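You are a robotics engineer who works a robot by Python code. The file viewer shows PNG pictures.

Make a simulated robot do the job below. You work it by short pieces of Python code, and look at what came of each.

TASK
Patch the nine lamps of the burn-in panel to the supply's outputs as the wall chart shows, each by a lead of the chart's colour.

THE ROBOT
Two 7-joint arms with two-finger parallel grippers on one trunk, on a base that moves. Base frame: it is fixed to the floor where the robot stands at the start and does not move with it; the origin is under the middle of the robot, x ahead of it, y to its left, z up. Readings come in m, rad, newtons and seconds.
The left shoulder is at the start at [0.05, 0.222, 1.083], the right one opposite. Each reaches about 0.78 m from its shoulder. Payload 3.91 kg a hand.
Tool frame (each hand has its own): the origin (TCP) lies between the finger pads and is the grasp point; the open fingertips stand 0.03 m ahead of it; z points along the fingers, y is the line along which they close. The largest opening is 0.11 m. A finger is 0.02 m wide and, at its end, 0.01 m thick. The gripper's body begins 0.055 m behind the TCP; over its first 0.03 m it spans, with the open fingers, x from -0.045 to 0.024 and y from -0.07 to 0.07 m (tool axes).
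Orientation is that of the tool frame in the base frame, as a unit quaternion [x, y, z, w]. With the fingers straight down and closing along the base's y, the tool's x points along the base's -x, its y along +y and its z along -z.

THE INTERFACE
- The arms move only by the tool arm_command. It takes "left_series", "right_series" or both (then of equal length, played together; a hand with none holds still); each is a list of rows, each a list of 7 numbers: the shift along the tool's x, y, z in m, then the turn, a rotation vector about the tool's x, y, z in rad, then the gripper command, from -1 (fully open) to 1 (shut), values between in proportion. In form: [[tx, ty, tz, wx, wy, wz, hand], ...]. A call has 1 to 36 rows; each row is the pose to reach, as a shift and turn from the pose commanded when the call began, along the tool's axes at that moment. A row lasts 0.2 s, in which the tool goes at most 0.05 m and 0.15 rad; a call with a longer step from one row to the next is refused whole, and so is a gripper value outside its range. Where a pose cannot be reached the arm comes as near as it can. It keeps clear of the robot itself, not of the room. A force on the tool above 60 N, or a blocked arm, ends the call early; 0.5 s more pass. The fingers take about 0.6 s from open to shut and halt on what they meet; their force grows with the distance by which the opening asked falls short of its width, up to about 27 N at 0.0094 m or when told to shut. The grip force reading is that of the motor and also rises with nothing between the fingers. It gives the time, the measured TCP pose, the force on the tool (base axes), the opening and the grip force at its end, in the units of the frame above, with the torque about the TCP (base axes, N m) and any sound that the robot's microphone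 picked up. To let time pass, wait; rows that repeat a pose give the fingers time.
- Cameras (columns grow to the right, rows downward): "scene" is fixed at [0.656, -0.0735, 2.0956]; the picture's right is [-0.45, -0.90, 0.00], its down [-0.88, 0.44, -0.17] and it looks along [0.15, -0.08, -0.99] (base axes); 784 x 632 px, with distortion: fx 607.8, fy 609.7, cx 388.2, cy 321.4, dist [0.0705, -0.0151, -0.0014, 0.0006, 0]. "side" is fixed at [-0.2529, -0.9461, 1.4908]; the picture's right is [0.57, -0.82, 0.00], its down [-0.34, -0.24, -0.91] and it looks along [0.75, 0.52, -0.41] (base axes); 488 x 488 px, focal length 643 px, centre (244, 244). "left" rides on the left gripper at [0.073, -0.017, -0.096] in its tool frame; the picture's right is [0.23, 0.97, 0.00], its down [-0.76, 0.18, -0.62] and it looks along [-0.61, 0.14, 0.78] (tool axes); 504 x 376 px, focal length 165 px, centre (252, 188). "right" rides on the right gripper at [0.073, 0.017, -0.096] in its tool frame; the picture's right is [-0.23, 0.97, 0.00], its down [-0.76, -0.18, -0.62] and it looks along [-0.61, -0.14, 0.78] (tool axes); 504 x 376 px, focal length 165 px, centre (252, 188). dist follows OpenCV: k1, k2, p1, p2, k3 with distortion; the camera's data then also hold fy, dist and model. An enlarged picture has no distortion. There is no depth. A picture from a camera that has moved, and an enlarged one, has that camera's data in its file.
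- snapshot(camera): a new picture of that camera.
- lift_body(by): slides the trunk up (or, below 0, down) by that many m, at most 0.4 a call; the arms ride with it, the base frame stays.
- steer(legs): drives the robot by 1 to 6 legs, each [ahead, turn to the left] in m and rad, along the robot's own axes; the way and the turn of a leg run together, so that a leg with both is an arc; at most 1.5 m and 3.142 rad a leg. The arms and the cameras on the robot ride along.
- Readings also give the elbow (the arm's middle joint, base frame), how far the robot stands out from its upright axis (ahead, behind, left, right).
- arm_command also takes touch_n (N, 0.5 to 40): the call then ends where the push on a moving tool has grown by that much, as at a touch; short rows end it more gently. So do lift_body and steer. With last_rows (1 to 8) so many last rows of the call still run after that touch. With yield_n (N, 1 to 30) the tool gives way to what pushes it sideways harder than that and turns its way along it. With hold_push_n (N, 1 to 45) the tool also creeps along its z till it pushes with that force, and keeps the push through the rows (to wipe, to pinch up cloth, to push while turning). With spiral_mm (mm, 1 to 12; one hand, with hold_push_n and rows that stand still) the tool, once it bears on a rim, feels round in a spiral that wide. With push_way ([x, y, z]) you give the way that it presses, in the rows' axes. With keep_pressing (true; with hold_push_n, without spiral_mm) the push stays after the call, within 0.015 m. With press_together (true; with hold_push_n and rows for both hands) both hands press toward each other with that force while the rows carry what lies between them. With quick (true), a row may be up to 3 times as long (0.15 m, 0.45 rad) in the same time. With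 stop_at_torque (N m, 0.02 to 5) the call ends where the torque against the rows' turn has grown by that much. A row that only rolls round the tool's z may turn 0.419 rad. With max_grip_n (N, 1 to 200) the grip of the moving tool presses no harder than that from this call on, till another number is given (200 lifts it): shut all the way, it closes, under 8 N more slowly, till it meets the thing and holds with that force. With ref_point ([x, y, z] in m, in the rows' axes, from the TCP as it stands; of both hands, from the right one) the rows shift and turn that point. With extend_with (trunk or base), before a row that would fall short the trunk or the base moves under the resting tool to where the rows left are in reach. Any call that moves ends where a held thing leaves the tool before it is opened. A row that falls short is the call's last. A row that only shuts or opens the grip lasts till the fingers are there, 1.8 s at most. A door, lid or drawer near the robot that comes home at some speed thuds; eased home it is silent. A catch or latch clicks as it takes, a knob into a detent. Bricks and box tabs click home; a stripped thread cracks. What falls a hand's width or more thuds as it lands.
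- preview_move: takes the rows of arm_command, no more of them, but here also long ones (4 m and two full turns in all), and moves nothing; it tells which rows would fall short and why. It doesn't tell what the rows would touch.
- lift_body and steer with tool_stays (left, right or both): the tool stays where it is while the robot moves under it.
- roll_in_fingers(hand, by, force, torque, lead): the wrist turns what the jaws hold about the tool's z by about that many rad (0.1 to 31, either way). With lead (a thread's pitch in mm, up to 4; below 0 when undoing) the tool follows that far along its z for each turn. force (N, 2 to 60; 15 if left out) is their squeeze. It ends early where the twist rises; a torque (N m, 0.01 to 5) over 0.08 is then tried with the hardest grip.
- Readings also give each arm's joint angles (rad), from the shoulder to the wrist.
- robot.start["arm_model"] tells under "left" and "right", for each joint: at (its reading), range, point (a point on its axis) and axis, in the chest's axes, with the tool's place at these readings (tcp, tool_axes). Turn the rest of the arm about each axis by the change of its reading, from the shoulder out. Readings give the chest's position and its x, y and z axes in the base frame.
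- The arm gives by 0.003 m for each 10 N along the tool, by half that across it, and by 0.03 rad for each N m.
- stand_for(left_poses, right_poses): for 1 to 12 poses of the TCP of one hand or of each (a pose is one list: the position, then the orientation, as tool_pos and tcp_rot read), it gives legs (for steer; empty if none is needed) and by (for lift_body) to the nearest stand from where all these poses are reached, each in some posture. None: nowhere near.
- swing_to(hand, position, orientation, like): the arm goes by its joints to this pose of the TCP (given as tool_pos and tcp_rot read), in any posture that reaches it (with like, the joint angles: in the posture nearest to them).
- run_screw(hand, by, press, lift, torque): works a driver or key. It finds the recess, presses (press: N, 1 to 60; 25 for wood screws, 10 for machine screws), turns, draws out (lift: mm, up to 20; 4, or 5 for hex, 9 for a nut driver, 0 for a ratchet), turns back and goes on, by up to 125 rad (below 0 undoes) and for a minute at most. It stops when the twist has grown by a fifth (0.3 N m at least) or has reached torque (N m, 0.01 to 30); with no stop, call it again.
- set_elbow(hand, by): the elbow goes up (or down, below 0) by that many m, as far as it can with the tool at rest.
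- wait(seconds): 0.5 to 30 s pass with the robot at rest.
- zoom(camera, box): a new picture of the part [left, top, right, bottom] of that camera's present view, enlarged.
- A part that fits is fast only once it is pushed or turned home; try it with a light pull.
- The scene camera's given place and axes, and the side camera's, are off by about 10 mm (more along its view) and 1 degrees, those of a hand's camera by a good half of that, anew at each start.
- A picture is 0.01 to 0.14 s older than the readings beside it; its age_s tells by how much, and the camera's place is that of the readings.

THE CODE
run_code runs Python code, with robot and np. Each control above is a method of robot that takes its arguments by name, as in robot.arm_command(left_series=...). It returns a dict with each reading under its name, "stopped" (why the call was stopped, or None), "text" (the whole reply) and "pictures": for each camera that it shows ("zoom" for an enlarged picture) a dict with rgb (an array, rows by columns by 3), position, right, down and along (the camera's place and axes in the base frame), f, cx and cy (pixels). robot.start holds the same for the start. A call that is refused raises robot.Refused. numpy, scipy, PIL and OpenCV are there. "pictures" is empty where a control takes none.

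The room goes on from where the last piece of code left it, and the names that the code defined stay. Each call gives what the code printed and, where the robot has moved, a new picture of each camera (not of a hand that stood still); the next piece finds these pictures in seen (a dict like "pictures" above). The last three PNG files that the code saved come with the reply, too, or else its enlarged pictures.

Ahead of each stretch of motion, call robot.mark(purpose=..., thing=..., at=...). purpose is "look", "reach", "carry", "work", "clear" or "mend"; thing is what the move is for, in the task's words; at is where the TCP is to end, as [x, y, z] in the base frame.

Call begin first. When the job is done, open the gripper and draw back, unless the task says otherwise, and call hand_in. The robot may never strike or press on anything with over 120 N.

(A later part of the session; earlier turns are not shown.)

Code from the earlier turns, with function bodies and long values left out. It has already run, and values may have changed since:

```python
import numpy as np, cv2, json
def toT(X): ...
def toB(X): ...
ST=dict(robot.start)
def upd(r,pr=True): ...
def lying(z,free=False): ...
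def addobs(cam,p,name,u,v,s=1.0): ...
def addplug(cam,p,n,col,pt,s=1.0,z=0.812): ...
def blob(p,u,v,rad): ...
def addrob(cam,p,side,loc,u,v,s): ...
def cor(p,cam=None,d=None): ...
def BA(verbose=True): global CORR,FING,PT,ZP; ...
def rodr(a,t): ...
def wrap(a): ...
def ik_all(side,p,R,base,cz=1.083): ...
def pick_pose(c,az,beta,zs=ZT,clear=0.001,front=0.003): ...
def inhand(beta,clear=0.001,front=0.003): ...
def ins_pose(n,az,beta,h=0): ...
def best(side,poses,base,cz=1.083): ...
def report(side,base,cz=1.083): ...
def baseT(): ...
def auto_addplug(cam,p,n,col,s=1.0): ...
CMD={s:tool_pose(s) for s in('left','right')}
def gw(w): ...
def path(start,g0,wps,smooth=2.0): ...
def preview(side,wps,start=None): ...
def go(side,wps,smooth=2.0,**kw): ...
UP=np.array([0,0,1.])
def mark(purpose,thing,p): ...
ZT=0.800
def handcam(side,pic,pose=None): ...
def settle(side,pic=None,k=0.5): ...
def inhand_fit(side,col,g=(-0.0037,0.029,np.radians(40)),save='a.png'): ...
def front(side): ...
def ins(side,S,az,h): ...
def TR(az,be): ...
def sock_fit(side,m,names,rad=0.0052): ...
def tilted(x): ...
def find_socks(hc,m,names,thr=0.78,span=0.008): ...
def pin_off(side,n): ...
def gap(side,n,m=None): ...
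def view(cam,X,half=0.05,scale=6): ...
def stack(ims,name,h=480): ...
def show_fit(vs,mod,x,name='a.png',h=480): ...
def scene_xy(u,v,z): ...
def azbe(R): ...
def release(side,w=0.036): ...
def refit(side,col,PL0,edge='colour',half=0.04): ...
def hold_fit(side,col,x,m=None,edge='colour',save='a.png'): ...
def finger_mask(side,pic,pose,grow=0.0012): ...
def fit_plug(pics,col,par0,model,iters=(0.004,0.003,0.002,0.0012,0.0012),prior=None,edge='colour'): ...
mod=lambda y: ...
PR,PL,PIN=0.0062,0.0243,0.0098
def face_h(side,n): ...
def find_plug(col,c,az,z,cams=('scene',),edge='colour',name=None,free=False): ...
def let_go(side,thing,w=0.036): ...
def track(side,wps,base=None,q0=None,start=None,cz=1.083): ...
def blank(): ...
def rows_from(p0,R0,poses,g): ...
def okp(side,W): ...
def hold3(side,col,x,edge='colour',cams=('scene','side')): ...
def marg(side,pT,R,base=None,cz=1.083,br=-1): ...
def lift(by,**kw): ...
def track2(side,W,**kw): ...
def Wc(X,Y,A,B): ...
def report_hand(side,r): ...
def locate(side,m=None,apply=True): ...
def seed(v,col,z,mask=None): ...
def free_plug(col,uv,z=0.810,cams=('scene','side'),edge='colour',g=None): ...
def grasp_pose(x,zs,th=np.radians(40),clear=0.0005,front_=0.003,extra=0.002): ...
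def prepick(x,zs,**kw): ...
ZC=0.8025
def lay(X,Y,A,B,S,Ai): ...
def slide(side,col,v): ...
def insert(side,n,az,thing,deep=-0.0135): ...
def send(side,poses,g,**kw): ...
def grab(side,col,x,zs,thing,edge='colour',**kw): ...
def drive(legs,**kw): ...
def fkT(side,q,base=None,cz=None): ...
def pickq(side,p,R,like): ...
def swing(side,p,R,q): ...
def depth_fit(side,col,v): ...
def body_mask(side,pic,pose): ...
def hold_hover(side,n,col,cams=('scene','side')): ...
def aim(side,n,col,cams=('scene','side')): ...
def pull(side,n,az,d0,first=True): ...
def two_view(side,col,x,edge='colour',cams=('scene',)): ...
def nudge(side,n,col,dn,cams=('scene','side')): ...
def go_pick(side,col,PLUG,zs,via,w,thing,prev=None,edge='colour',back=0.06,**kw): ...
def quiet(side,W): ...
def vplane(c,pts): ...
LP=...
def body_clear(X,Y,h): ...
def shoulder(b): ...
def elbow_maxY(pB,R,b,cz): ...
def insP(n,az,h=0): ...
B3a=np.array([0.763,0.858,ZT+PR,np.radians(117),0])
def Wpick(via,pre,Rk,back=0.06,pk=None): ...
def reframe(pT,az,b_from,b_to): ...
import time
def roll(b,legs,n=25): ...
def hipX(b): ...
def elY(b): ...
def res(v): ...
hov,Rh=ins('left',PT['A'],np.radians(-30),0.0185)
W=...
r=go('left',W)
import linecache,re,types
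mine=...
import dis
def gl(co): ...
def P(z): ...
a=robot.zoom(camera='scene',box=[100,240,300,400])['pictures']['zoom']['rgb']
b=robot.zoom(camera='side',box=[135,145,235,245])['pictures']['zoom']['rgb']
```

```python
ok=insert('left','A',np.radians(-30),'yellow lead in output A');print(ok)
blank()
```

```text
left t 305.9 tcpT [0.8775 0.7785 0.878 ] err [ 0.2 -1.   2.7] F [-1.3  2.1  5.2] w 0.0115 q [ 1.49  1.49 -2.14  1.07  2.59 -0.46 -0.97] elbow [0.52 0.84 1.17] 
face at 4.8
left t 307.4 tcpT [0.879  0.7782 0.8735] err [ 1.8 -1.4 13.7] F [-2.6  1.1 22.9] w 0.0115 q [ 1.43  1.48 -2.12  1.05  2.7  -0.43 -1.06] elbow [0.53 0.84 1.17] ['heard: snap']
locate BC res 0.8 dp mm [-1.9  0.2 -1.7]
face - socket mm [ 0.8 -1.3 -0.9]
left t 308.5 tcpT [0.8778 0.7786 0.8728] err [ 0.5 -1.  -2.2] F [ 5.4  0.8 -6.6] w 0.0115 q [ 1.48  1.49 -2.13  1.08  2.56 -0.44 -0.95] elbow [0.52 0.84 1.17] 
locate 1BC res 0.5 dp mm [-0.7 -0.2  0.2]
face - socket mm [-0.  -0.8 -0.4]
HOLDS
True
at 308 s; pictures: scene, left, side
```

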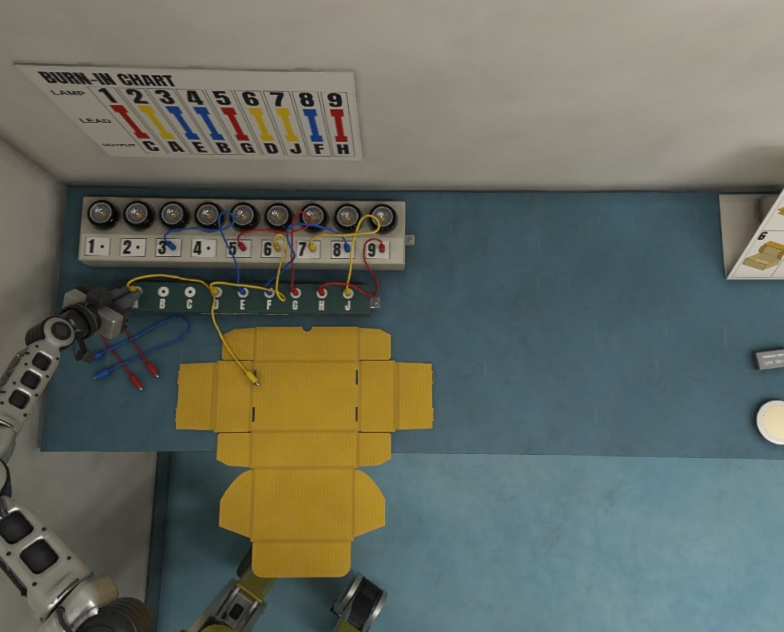

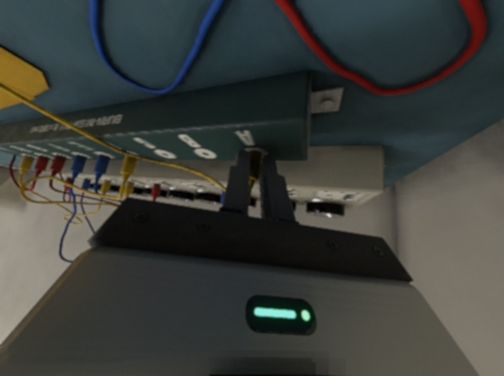

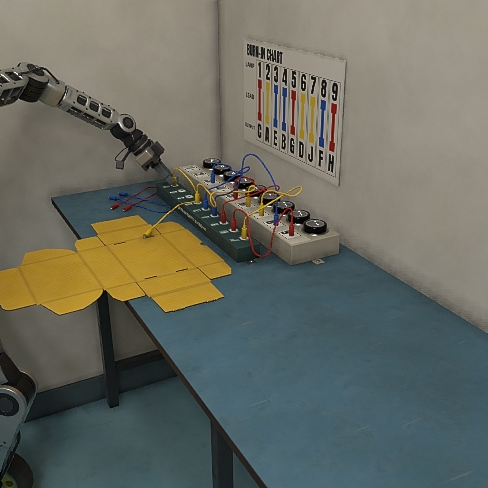

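```python
g=np.r_[scene_xy(252,377,ZC+PR)[:2],np.radians(-140)]
F=find_plug('yellow',g[:2],g[2],0.810,('scene','side'),'luma','a.png',free=True)
F=find_plug('yellow',F[:2],F[3],F[2],('scene','side'),'luma','a.png',free=True)
for th in(40,45,50):
  pk,Rk=grasp_pose(F,ZC,th=np.radians(th),clear=0.0008)
  for cz in(1.187,1.12,1.08):
    o,d=ik_all('left',pk,Rk,baseT(),cz);print(th,cz,round(d,3),None if o is None else (o[2].max().round(2),o[0][o[2].argmax()].round(2),o[1][o[2].argmax()].round(2)))
```

```text
plug [0.7173 0.5261 0.8103] [-136.7714    6.5472] {'n': [80, 43], 'inl': 106, 'med': 0.1}
plug [0.7174 0.5262 0.8103] [-136.6478    6.4108] {'n': [79, 41], 'inl': 107, 'med': 0.11}
40 1.187 0.543 (np.float64(0.64), array([ 1.23,  1.  , -1.86,  0.92, -0.62,  1.37, -2.2 ]), array([0.6 , 0.72, 1.12]))
40 1.12 0.52 (np.float64(0.6), array([ 1.46,  1.11, -1.97,  1.1 , -0.64,  1.4 , -2.07]), array([0.59, 0.75, 1.1 ]))
40 1.08 0.51 (np.float64(0.54), array([ 1.51,  1.16, -1.88,  1.18, -0.71,  1.47, -1.97]), array([0.59, 0.76, 1.07]))
45 1.187 0.529 (np.float64(0.71), array([ 1.26,  1.04, -1.86,  1.03, -0.73,  1.28, -2.11]), array([0.6 , 0.74, 1.13]))
45 1.12 0.507 (np.float64(0.63), array([ 1.39,  1.15, -1.8 ,  1.2 , -0.82,  1.37, -1.96]), array([0.59, 0.76, 1.09]))
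45 1.08 0.498 (np.float64(0.59), array([ 1.54,  1.19, -1.88,  1.26, -0.8 ,  1.42, -1.9 ]), array([0.59, 0.77, 1.07]))
50 1.187 0.516 (np.float64(0.75), array([ 1.19,  1.09, -1.7 ,  1.14, -0.93,  1.25, -1.98]), array([0.59, 0.75, 1.13]))
50 1.12 0.494 (np.float64(0.68), array([ 1.41,  1.18, -1.79,  1.28, -0.92,  1.33, -1.87]), array([0.59, 0.77, 1.09]))
50 1.08 0.485 (np.float64(0.62), array([ 1.57,  1.21, -1.87,  1.34,  2.24, -1.38,  1.32]), array([0.58, 0.77, 1.07]))
at 308 s; pictures: a.png
```

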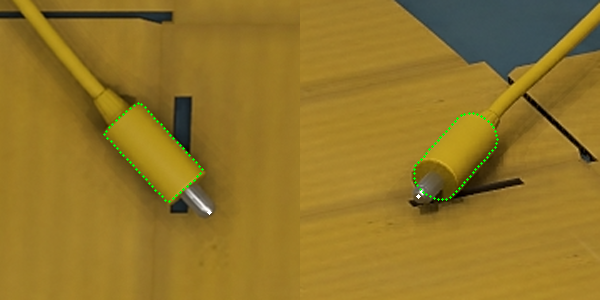

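```python
blank()
def wallY(W):
    poses,_=path(CMD['left'],1,W);return round(float(np.nanmax([elbow_maxY(a,b,baseT(),ST['chest position'][2])[1] for a,b in poses])),3)
pre,Rk=prepick(F,ZC,clear=0.0008);pk=grasp_pose(F,ZC,clear=0.0008)[0]
cands={'a':[([0.80,0.72,0.98],TR(170,-20)),([0.75,0.60,0.95],TR(205,20))],
       'b':[([0.81,0.73,0.97],TR(165,-25)),([0.76,0.62,0.95],TR(195,10))],
       'c':[([0.80,0.70,0.97],TR(180,-10))]}
for k,via in cands.items():
    W=Wpick(via,pre,Rk,pk=pk,back=0.05);print(k,quiet('left',W),wallY(W));track2('left',W)
```

```text
a (True, 21, 'h') 0.883
cost 3.0 min margin 0.19 end q [ 0.82  0.98 -1.05  0.93  2.03 -1.55  1.11] elbow [0.58 0.74 1.07]
b (True, 21, 'h') 0.883
cost 2.7 min margin 0.19 end q [ 1.17  1.01 -1.73  0.93  2.43 -1.39  0.98] elbow [0.6  0.73 1.11]
c (True, 21, 'h') 0.88
cost 2.9 min margin 0.2 end q [ 0.76  0.96 -0.92  0.93  1.95 -1.58  1.12] elbow [0.57 0.74 1.06]
at 308 s; pictures: scene, side
```

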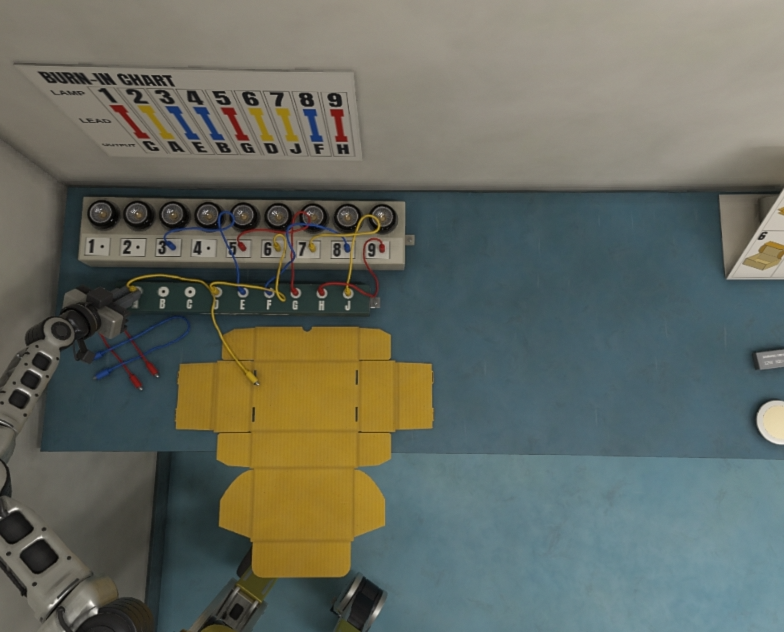

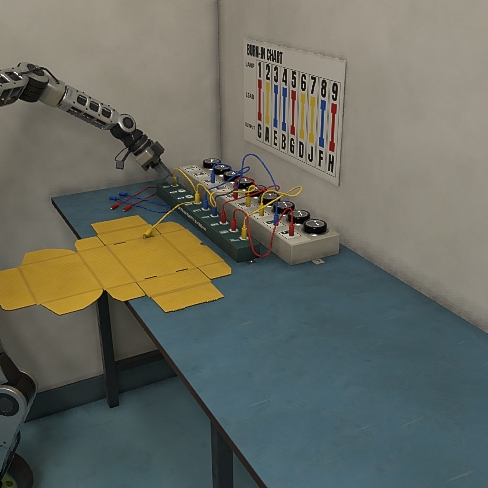

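```python
x=go_pick('left','yellow',F,ZC,cands['b'],0.030,"yellow lead's other plug",prev='yellow lead at output A',edge='luma',back=0.05,clear=0.0008);print(x)
```

```text
20 rows; step 1 : every row is in reach
21 rows; step 1 : every row is in reach
left t 309.2 tcpT [0.8775 0.779  0.8735] err [ 0.2 -0.6  0.3] F [-0.1  0.3  1. ] w 0.0273 q [ 1.47  1.49 -2.13  1.07  2.59 -0.45 -0.97] elbow [0.52 0.84 1.17] 
left t 313.5 tcpT [0.7343 0.5434 0.8608] err [-1.2  0.1  1.6] F [ 0.2  0.3 -0.1] w 0.0294 q [ 1.18  1.06 -1.62  0.96  2.36 -1.46  1.05] elbow [0.59 0.74 1.12] 
plug [0.7163 0.527  0.8103] [-136.6518    6.4108] moved mm [-1.   0.8] {'n': [63], 'inl': 54, 'med': 0.08}
[ 0.7163  0.527   0.8103 -2.385   0.1119]
at 314 s; pictures: scene, left, side, a.png
```

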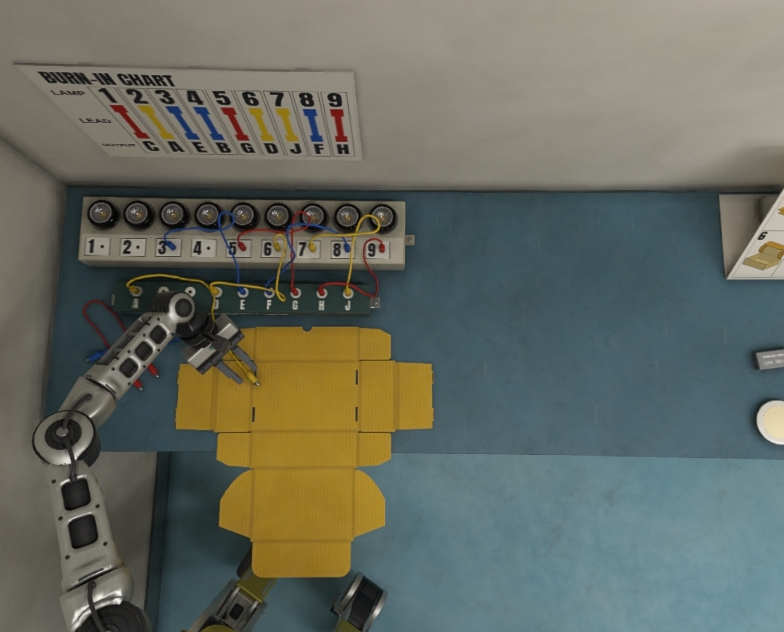

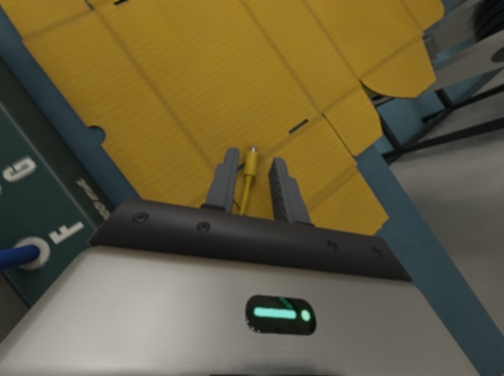

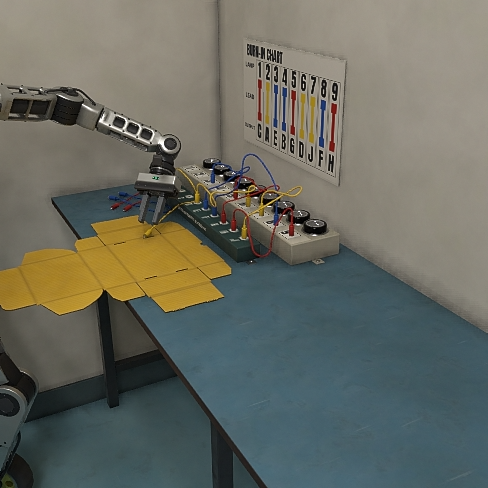

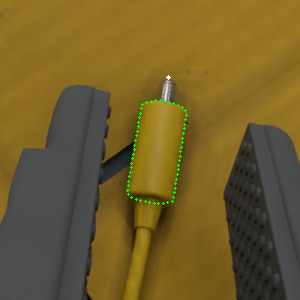

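```python
ok=grab('left','yellow',x,ZC,"yellow lead's other plug",edge='luma',clear=0.0008);print(ok)
p,R=CMD['left']
for az in(0,10,20):
    hov,Rh=ins('left',PT['2'],np.radians(az),0.0185)
    W=[(p+0.06*UP,R,None,0.6),(toB([0.76,0.62,0.98]),TR(205,10),None,0.9),(toB([0.86,0.73,0.99]),TR(180+az,-30),None,0.9),(hov-0.04*Rh[:,2]+0.01*UP,Rh,None,0.8),(hov,Rh,None,0.4)]
    print(az,quiet('left',W),quiet('left',W+[(*ins('left',PT['2'],np.radians(az),-0.0135),None,0.3)]),wallY(W));track2('left',W)
```

```text
left t 315.2 tcpT [0.7312 0.5373 0.8326] err [ 1.8 -2.   0.7] F [-0.4 -0.1 -0.2] w 0.0115 q [ 1.11  1.   -1.61  0.91  2.37 -1.43  1.  ] elbow [0.59 0.73 1.1 ] 
hold [-0.0031  0.      0.0285] 39.9 shift mm [-0.3 -0.8 -0.7] dtilt -0.0 {'n': [28, 27, 31], 'inl': 39, 'med': 0.47}
True
0 (True, 20, 'h') (True, 23, 'h') 0.853
cost 1.2 min margin 0.26 end q [ 0.8   1.18 -0.81  0.81  1.22 -0.72  0.21] elbow [0.56 0.78 1.1 ]
10 (True, 20, 'h') (True, 22, 'h') 0.848
cost 1.0 min margin 0.37 end q [ 1.23  1.21 -1.58  0.85  1.28 -0.63  0.65] elbow [0.58 0.78 1.14]
20 (True, 20, 'h') (True, 22, 'h') 0.841
cost 0.9 min margin 0.37 end q [ 1.24  1.16 -1.56  0.83  1.11 -0.74  0.92] elbow [0.58 0.77 1.14]
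at 315 s; pictures: scene, left, side, a.png
```

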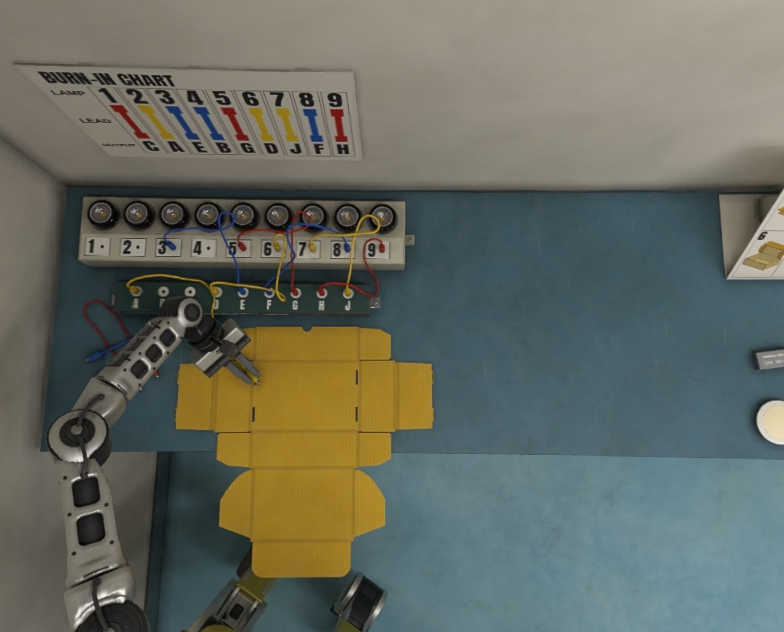

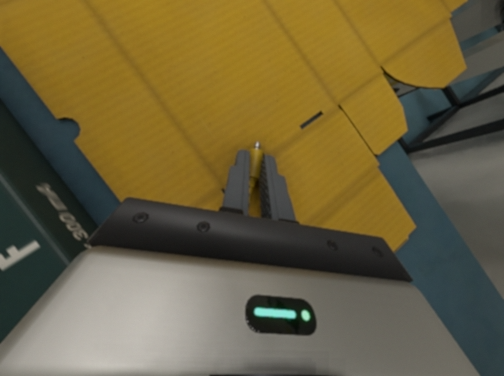

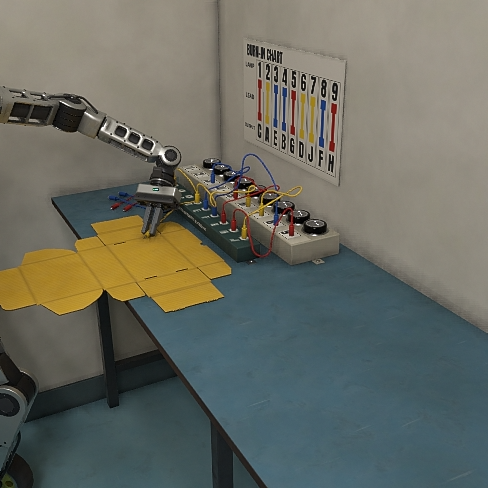

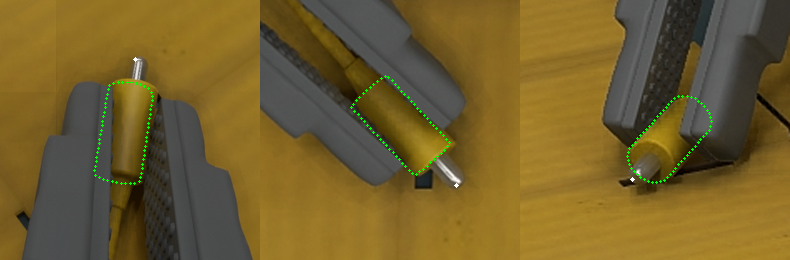

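```python
az=0;p,R=CMD['left'];hov,Rh=ins('left',PT['2'],np.radians(az),0.019)
W=[(p+0.06*UP,R,None,0.6),(toB([0.77,0.61,0.99]),TR(205,10),None,0.9),(toB([0.88,0.72,1.01]),TR(182,-30),None,0.9),(hov-0.04*Rh[:,2]+0.015*UP,Rh,None,0.8),(hov,Rh,None,0.4)]
if okp('left',W):
    mark('carry','yellow lead to lamp 2',hov);r=go('left',W)
    if not r.get('stopped'):
        settle('left',k=0.7);m,obs=aim('left','2','yellow')
        a=robot.zoom(camera='scene',box=[70,190,290,350])['pictures']['zoom']['rgb'];b=robot.zoom(camera='side',box=[145,130,255,240])['pictures']['zoom']['rgb']
        stack([a,b],'b.png',520)
```

```text
20 rows; step 1 : every row is in reach
left t 319.7 tcpT [0.9688 0.7652 0.9047] err [ 0.2  0.  -1.2] F [ 0.1  0.2 -0.7] w 0.0114 q [ 1.22  1.21 -1.61  0.77  1.6  -0.54  0.23] elbow [0.57 0.78 1.14] 
locate 124 res 0.2 dp mm [-1.6 -0.5 -0.7]
hover fit mm [ 1.  -0.1  0.3] dtilt 0.1 n -20.7 {'n': [39, 25, 15], 'inl': 68, 'med': 0.1}
tip - socket mm [-1.5 -0.4  6.6] axis [-0.0018  0.0037 -1.    ]
at 320 s; pictures: scene, left, side, a.png, b.png
```

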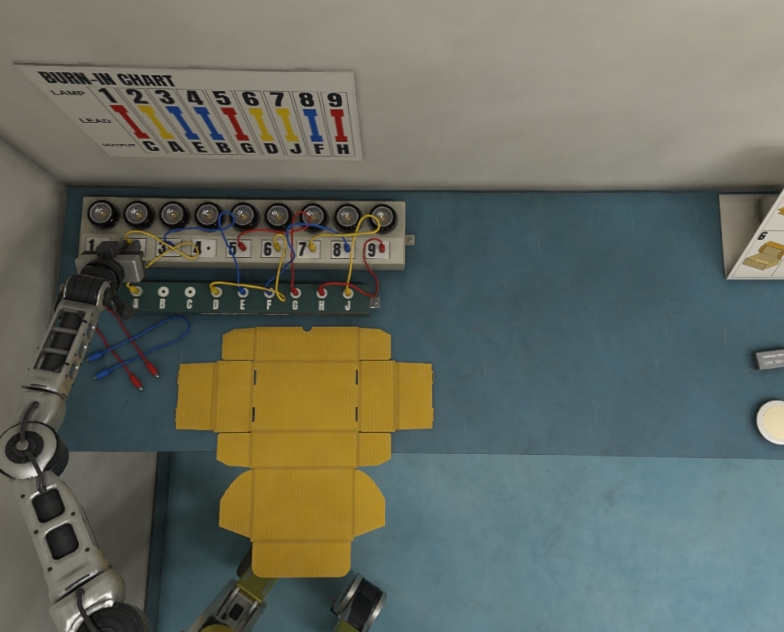

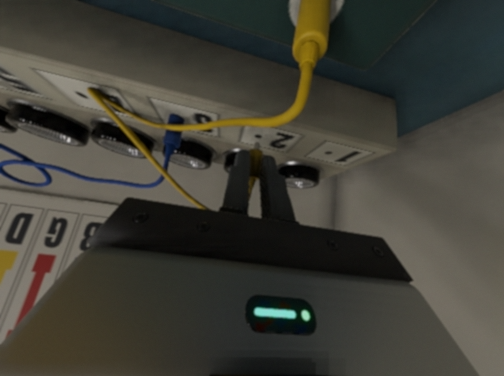

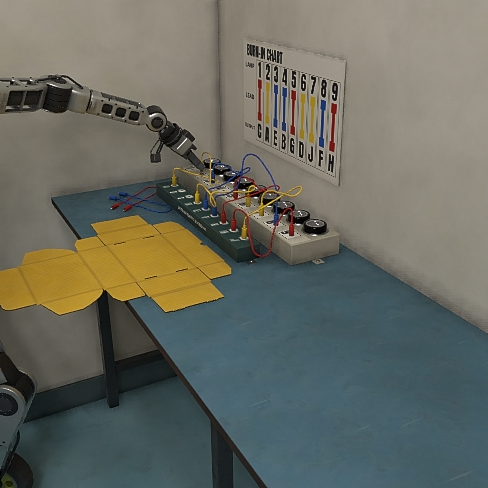

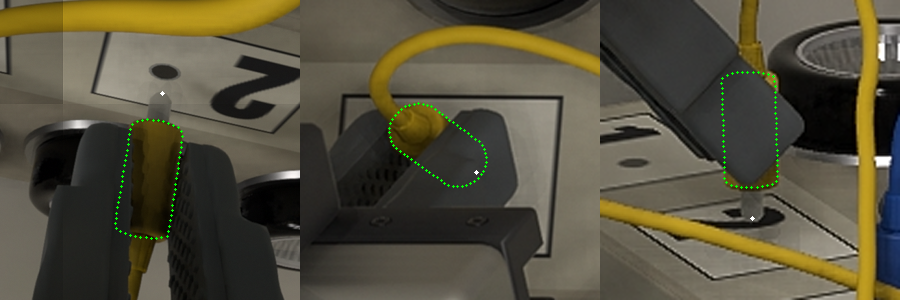

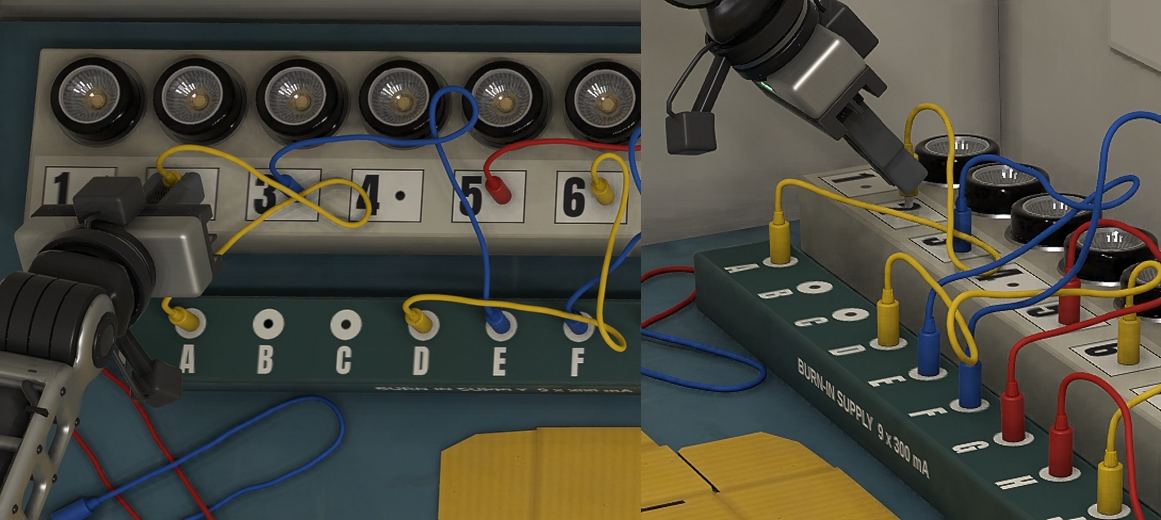

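```python
ok=insert('left','2',np.radians(az),'yellow lead in lamp 2');print(ok)
a=robot.zoom(camera='scene',box=[60,190,290,400])['pictures']['zoom']['rgb'];b=robot.zoom(camera='side',box=[100,130,255,240])['pictures']['zoom']['rgb']
stack([a,b],'b.png',620)
```

```text
left t 321.2 tcpT [0.9698 0.7666 0.8943] err [1.3 1.4 4.5] F [-0.1  0.3  5.9] w 0.0114 q [ 1.17  1.18 -1.58  0.71  1.66 -0.51  0.17] elbow [0.58 0.77 1.14] 
face at 6.6
left t 322.6 tcpT [0.9693 0.7669 0.8882] err [ 0.8  1.7 13.9] F [-6.7 -1.6 18.9] w 0.0114 q [ 1.14  1.16 -1.57  0.67  1.7  -0.48  0.14] elbow [0.58 0.77 1.13] ['heard: snap']
locate 14 res 0.1 dp mm [-1.  -1.2 -1. ]
face - socket mm [ 0.3  0.2 -0.3]
left t 323.5 tcpT [0.9716 0.7658 0.8886] err [ 3.1  0.7 -1.5] F [ 1.  -0.6 -6.3] w 0.0114 q [ 1.16  1.17 -1.57  0.7   1.67 -0.52  0.16] elbow [0.58 0.77 1.13] 
locate 14 res 0.2 dp mm [-2.5 -0.5 -0.8]
face - socket mm [ 0.4 -0.  -0.2]
HOLDS
True
at 323 s; pictures: scene, left, side, b.png
```

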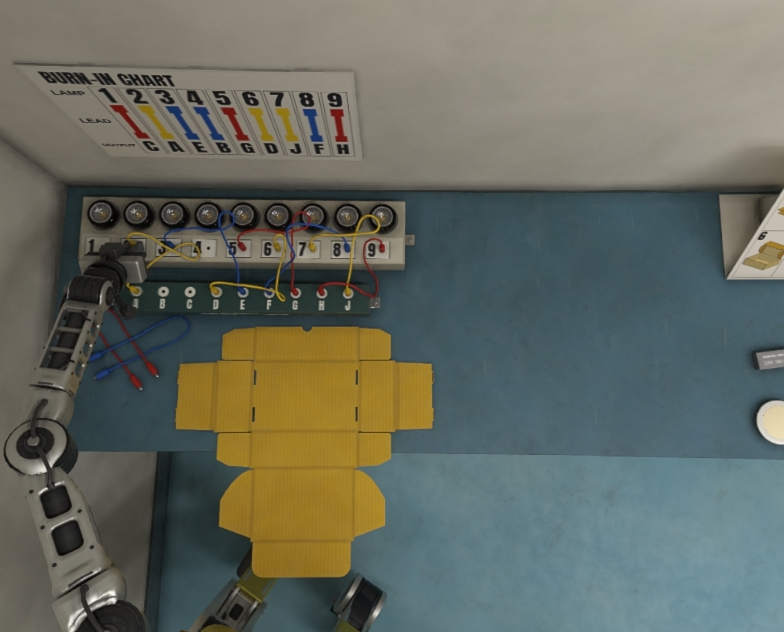

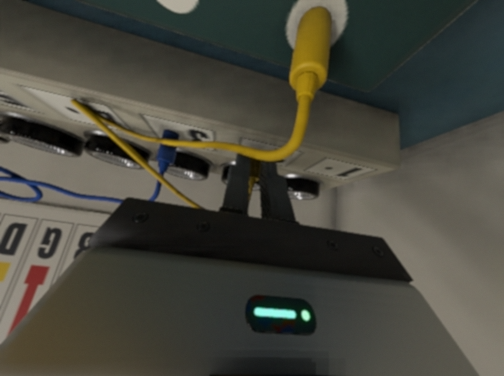

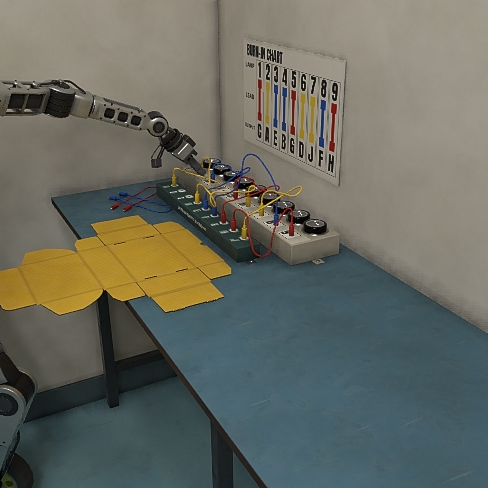

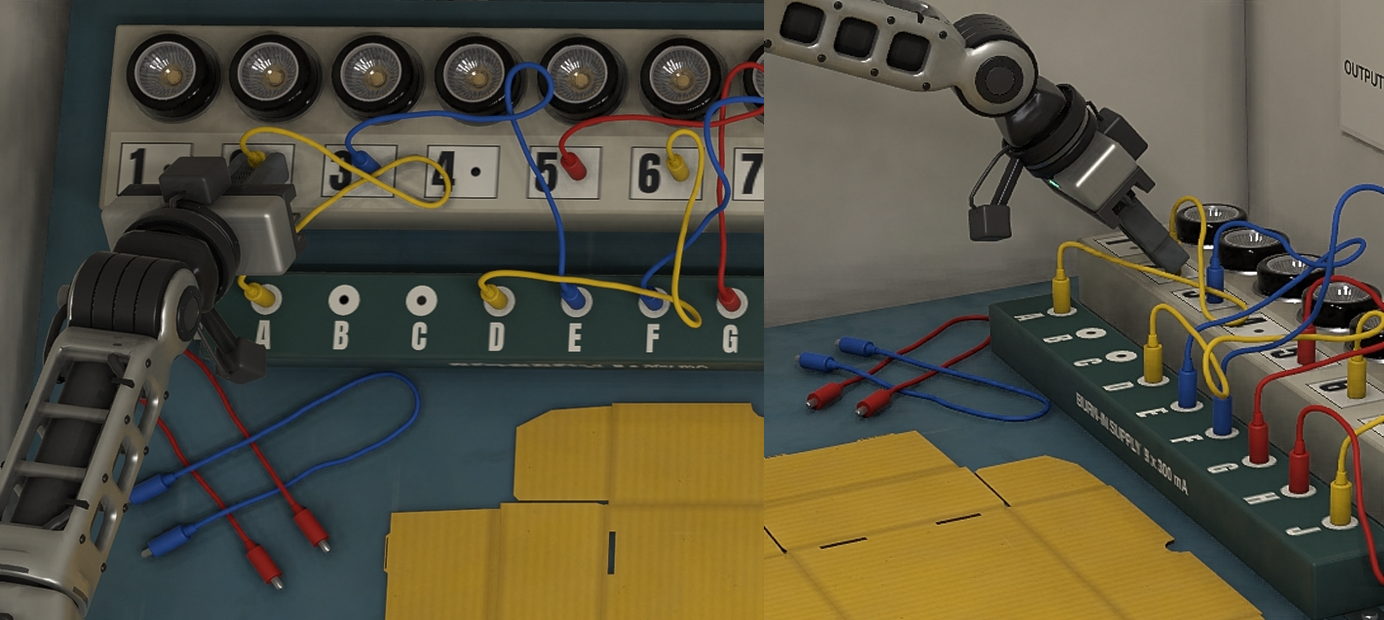

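```python
blank();print({k:np.round(v,4) for k,v in LP.items()})
B3a=np.array(LP['B3a'],float) if len(LP['B3a'])==5 else B3a
kw=dict(clear=-0.0003,th=np.radians(42))
pre,Rk=prepick(B3a,ZT,**kw);pk=grasp_pose(B3a,ZT,**kw)[0];print(toT(pk),elbow_maxY(pk,Rk,baseT(),1.187))
cands={'a':[([0.84,0.78,1.0],TR(165,-15)),([0.78,0.82,0.96],TR(130,25))],
       'b':[([0.85,0.78,1.0],TR(155,-25)),([0.78,0.82,0.96],TR(122,20))],
       'c':[([0.83,0.79,1.0],TR(150,0))]}
for k,via in cands.items():
    W=Wpick(via,pre,Rk,pk=pk,back=0.07);print(k,quiet('left',W),wallY(W));track2('left',W)
```

```text
{'R3a': array([ 0.7082,  0.7693,  0.8077, -2.4621, -0.0319]), 'R3b': array([ 0.7349,  0.737 ,  0.8078, -2.4654,  0.0124]), 'B3a': array([0.763 , 0.858 , 0.807 , 2.0411, 0.041 ]), 'B3b': array([0.7257, 0.8398, 0.807 , 2.0697, 0.0449])}
[0.7716 0.8411 0.8278] (np.float64(0.5629283936678082), np.float64(0.7534744963746334))
a (True, 22, 'h') 0.854
cost 2.2 min margin 0.13 end q [ 0.88  1.05 -1.29  0.71  1.01 -1.66 -0.78] elbow [0.58 0.75 1.09]
b (True, 22, 'h') 0.865
cost 2.4 min margin 0.13 end q [ 0.77  1.03 -1.03  0.71  0.84 -1.71 -0.82] elbow [0.57 0.75 1.08]
c (True, 21, 'h') 0.841
cost 1.5 min margin 0.23 end q [ 1.    1.06 -1.56  0.71  1.17 -1.6  -0.75] elbow [0.58 0.75 1.1 ]
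at 323 s; pictures: scene, side
```

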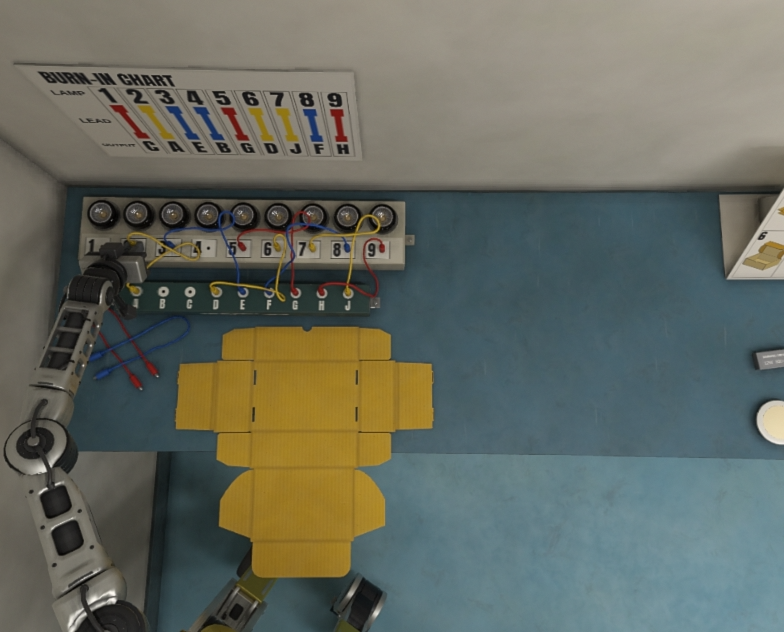

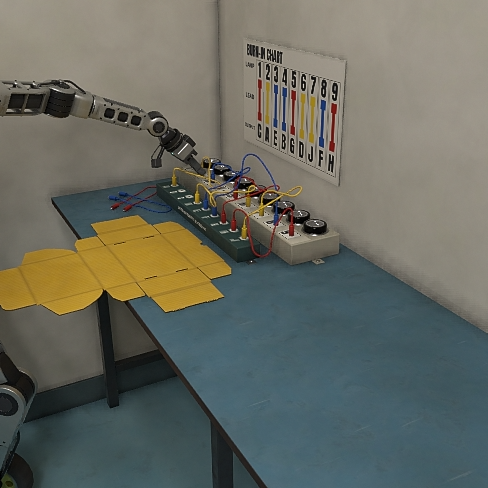

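```python
B3a[2]=ZT+PR+0.0003;B3a[4]=0.02
x=go_pick('left','blue',B3a,ZT,cands['c'],0.027,'blue lead for lamp 4',prev='yellow lead at lamp 2',back=0.07,**kw);print(x)
b=robot.zoom(camera='side',box=[100,140,200,230])['pictures']['zoom']['rgb'];stack([b],'b.png',500)
```

```text
20 rows; step 1 : every row is in reach
22 rows; step 1 : every row is in reach
left t 324.2 tcpT [0.9702 0.7654 0.8907] err [1.7 0.3 2.4] F [0.3 0.4 0.2] w 0.0272 q [ 1.16  1.18 -1.57  0.7   1.66 -0.51  0.16] elbow [0.58 0.77 1.14] 
left t 328.8 tcpT [0.7758 0.8356 0.8556] err [0.7 1.5 1.2] F [-0.1  1.   0.1] w 0.0272 q [ 1.15  1.07 -1.74  0.74  1.25 -1.64 -0.74] elbow [0.59 0.74 1.12] 
plug [0.763  0.8584 0.8065] [116.8174   1.1459] moved mm [-0.   0.4] {'n': [71], 'inl': 67, 'med': 0.08}
[0.763  0.8584 0.8065 2.0388 0.02  ]
at 329 s; pictures: scene, left, side, a.png, b.png
```

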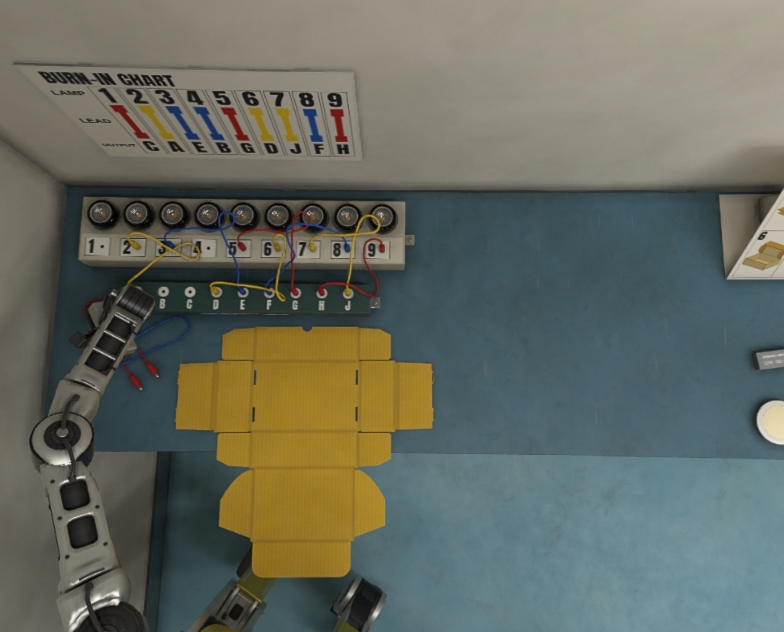

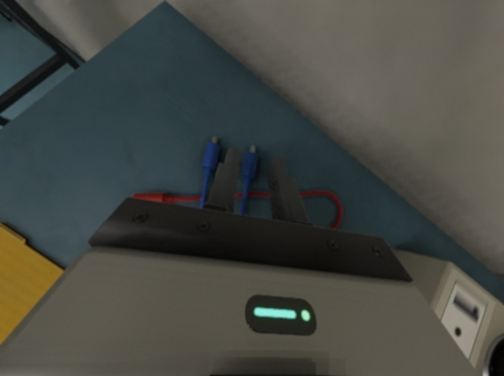

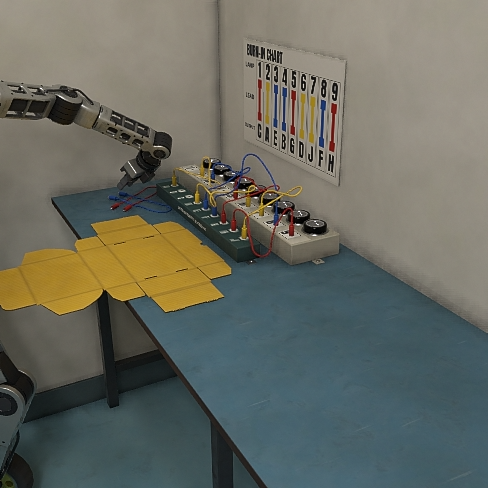

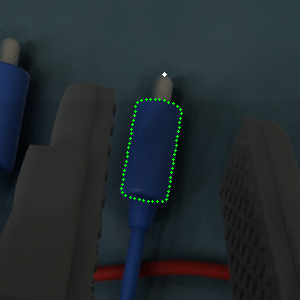

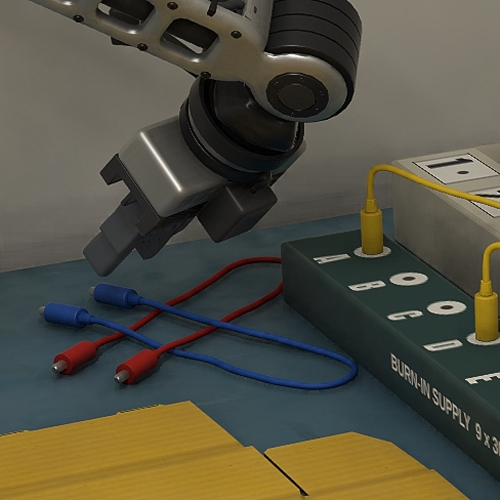

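```python
ok=grab('left','blue',x,ZT,'blue lead for lamp 4',**kw);print(ok)
p,R=CMD['left']
optsL={'a':[(p+0.05*UP,R,None,0.5),(toB([0.78,0.77,1.00]),TR(120,25),None,0.8),(toB([0.76,0.66,1.13]),TR(115,-10),None,0.7),(toB([0.71,0.575,1.195]),TR(102,-35),None,0.55)],
       'b':[(p+0.05*UP,R,None,0.5),(toB([0.78,0.77,1.00]),TR(125,20),None,0.8),(toB([0.78,0.68,1.13]),TR(120,-15),None,0.7),(toB([0.73,0.575,1.195]),TR(105,-35),None,0.55)]}
for k,W in optsL.items(): print(k,quiet('left',W),wallY(W));track2('left',W)
```

```text
left t 330.3 tcpT [0.771  0.8399 0.8288] err [-0.7 -1.1  1.3] F [ 0.1  0.6 -0.1] w 0.0108 q [ 1.07  1.03 -1.74  0.66  1.27 -1.57 -0.76] elbow [0.58 0.74 1.11] 
hold [-0.0015  0.      0.0298] 42.0 shift mm [0.9 0.3 0.1] dtilt -0.1 {'n': [42, 0, 9], 'inl': 44, 'med': 0.16}
True
a (True, 18, 'h') 0.865
cost 1.9 min margin 0.05 end q [ 0.63  1.49 -0.01  1.79  1.92 -1.63 -0.4 ] elbow [0.52 0.85 1.18]
b (True, 18, 'h') 0.858
cost 1.4 min margin 0.08 end q [ 0.99  1.48 -0.39  1.73  1.89 -1.61 -0.39] elbow [0.53 0.84 1.19]
at 330 s; pictures: scene, left, side, a.png
```

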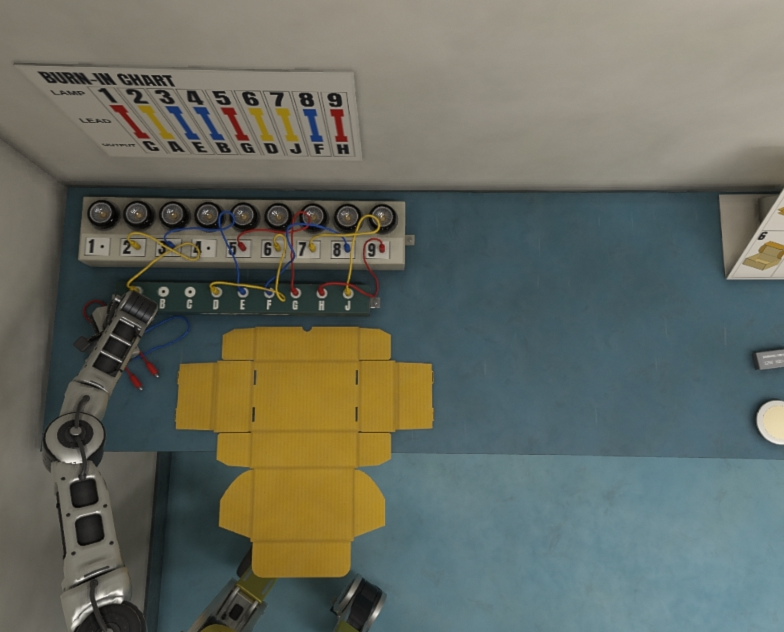

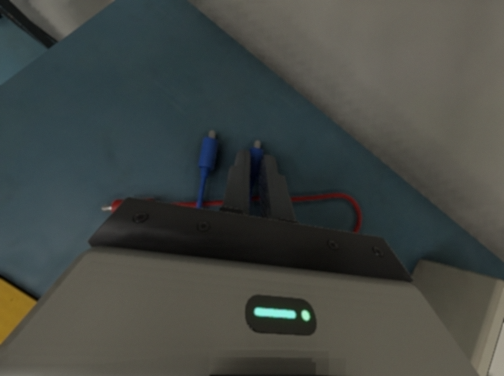

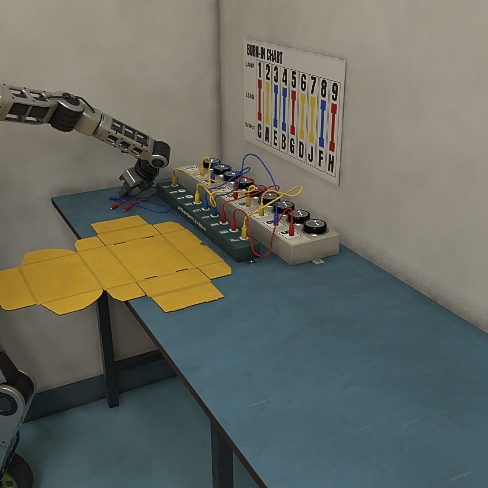

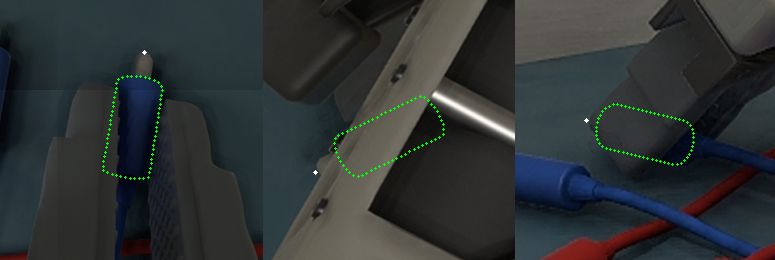

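```python
W=optsL['b'];mark('carry','blue lead to output B',W[-1][0]);r=go('left',W)
a=robot.zoom(camera='scene',box=[50,260,290,450])['pictures']['zoom']['rgb'];b=robot.zoom(camera='side',box=[60,60,260,260])['pictures']['zoom']['rgb']
stack([a,b],'b.png',560)
```

```text
left t 334.3 tcpT [0.7305 0.5766 1.194 ] err [ 0.5  1.6 -1. ] F [-0.3  0.8 -0.7] w 0.0108 q [ 1.74  1.52 -1.19  1.71  1.94 -1.56 -0.42] elbow [0.52 0.84 1.2 ]
at 334 s; pictures: scene, left, side, b.png
```

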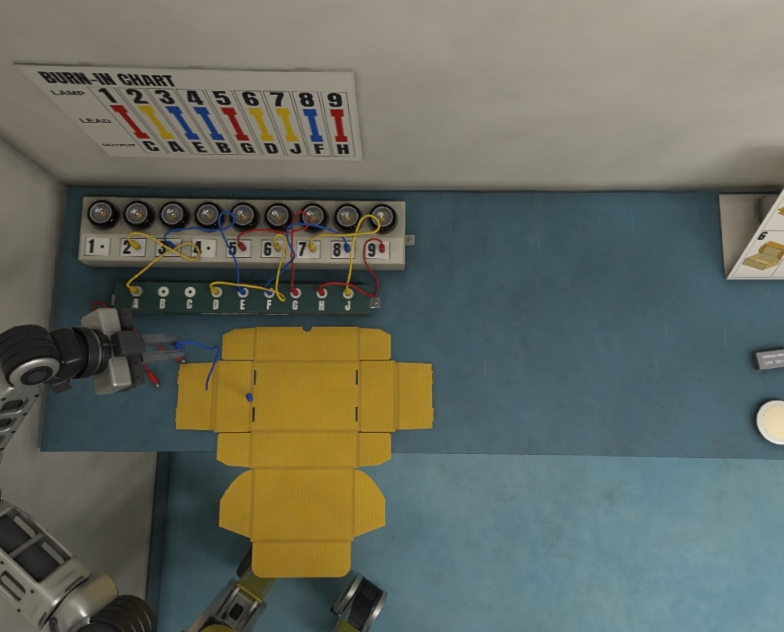

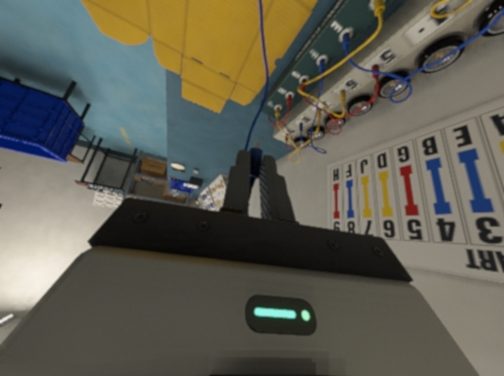

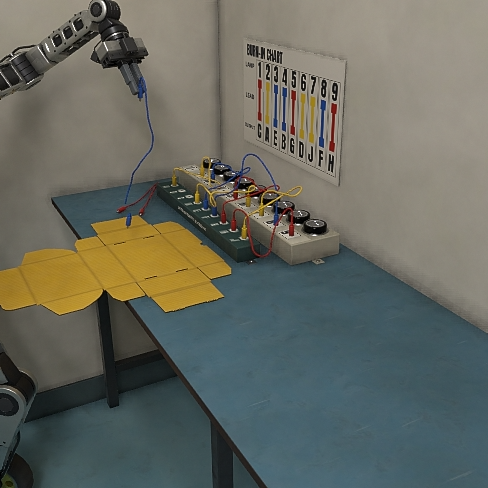

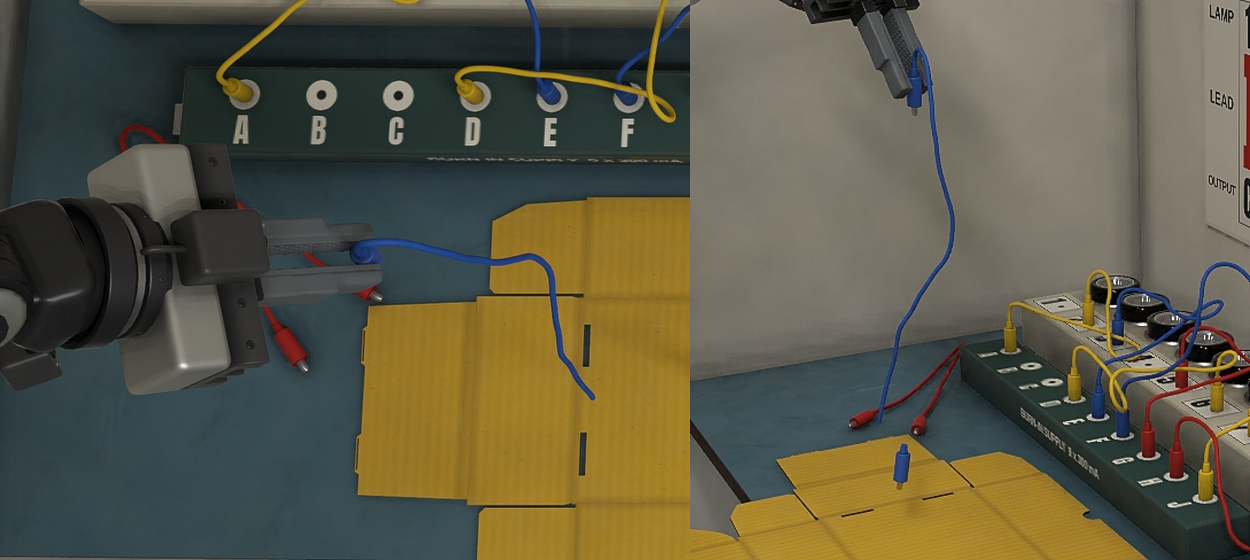

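```python
def blue_px(rgb,box):
    a=rgb[box[1]:box[3],box[0]:box[2]].astype(int);m=(a[...,2]>a[...,0]+45)&(a[...,2]>a[...,1]+25)
    import cv2;m=cv2.erode(m.astype('u1'),np.ones((3,3),'u1'));v,u=np.nonzero(m);return (round(u.mean()+box[0],1),round(v.mean()+box[1],1)) if len(u) else None
out=[]
for i in range(10):
    out.append(blue_px(robot.snapshot(camera='scene')['pictures']['scene']['rgb'],[190,340,330,450]));time.sleep(0.12)
print(out,[scene_xy(*o,0.835)[:2].round(3) for o in out if o])
hov,Rh=ins('left',PT['B'],np.radians(-28),0.0185)
W=[(toB([0.715,0.555,1.12]),TR(106,-35),None,0.5),(toB([0.78,0.63,1.01]),TR(130,-40),None,0.8),(hov+0.035*UP,Rh,None,0.8),(hov,Rh,None,0.4)]
print(quiet('left',W),quiet('left',W+[(*ins('left',PT['B'],np.radians(-28),-0.0135),None,0.3)]),wallY(W));blank()
```

```text
[(np.float64(214.4), np.float64(345.0)), (np.float64(210.1), np.float64(348.1)), (np.float64(205.1), np.float64(351.6)), (np.float64(196.5), np.float64(342.7)), (np.float64(203.7), np.float64(345.2)), (np.float64(212.3), np.float64(340.1)), (np.float64(217.8), np.float64(340.7)), (np.float64(210.0), np.float64(341.5)), (np.float64(208.4), np.float64(346.0)), (np.float64(206.3), np.float64(347.8))] [array([0.783, 0.601]), array([0.776, 0.609]), array([0.769, 0.619]), array([0.788, 0.638]), array([0.782, 0.623]), array([0.793, 0.606]), array([0.792, 0.594]), array([0.79, 0.61]), array([0.781, 0.613]), array([0.777, 0.617])]
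(True, 16, 'h') (True, 18, 'h') 0.884
at 340 s; pictures: scene, side
```

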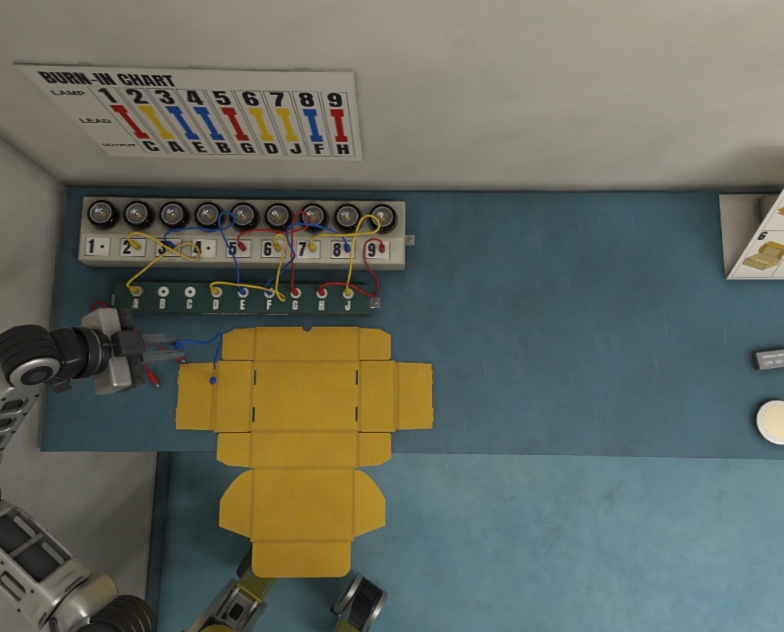

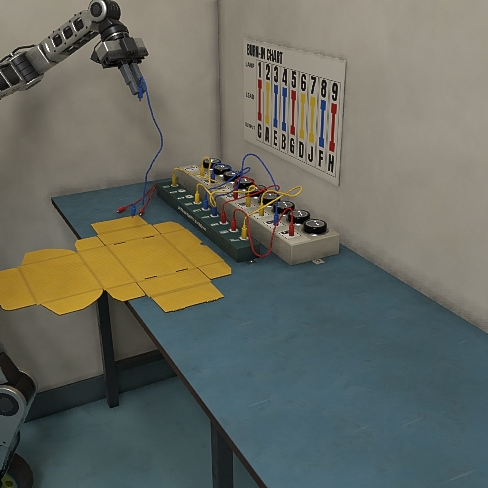

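```python
upd(robot.wait(seconds=4),False)
out=[]
for i in range(8):
    out.append(blue_px(robot.snapshot(camera='scene')['pictures']['scene']['rgb'],[185,358,330,450]));time.sleep(0.1)
print([scene_xy(*o,0.835)[:2].round(3) if o else None for o in out]);blank()
```

```text
[array([0.748, 0.474]), array([0.747, 0.478]), array([0.746, 0.48 ]), array([0.745, 0.484]), array([0.744, 0.486]), array([0.742, 0.487]), array([0.742, 0.49 ]), array([0.742, 0.493])]
at 349 s; pictures: scene, side
```

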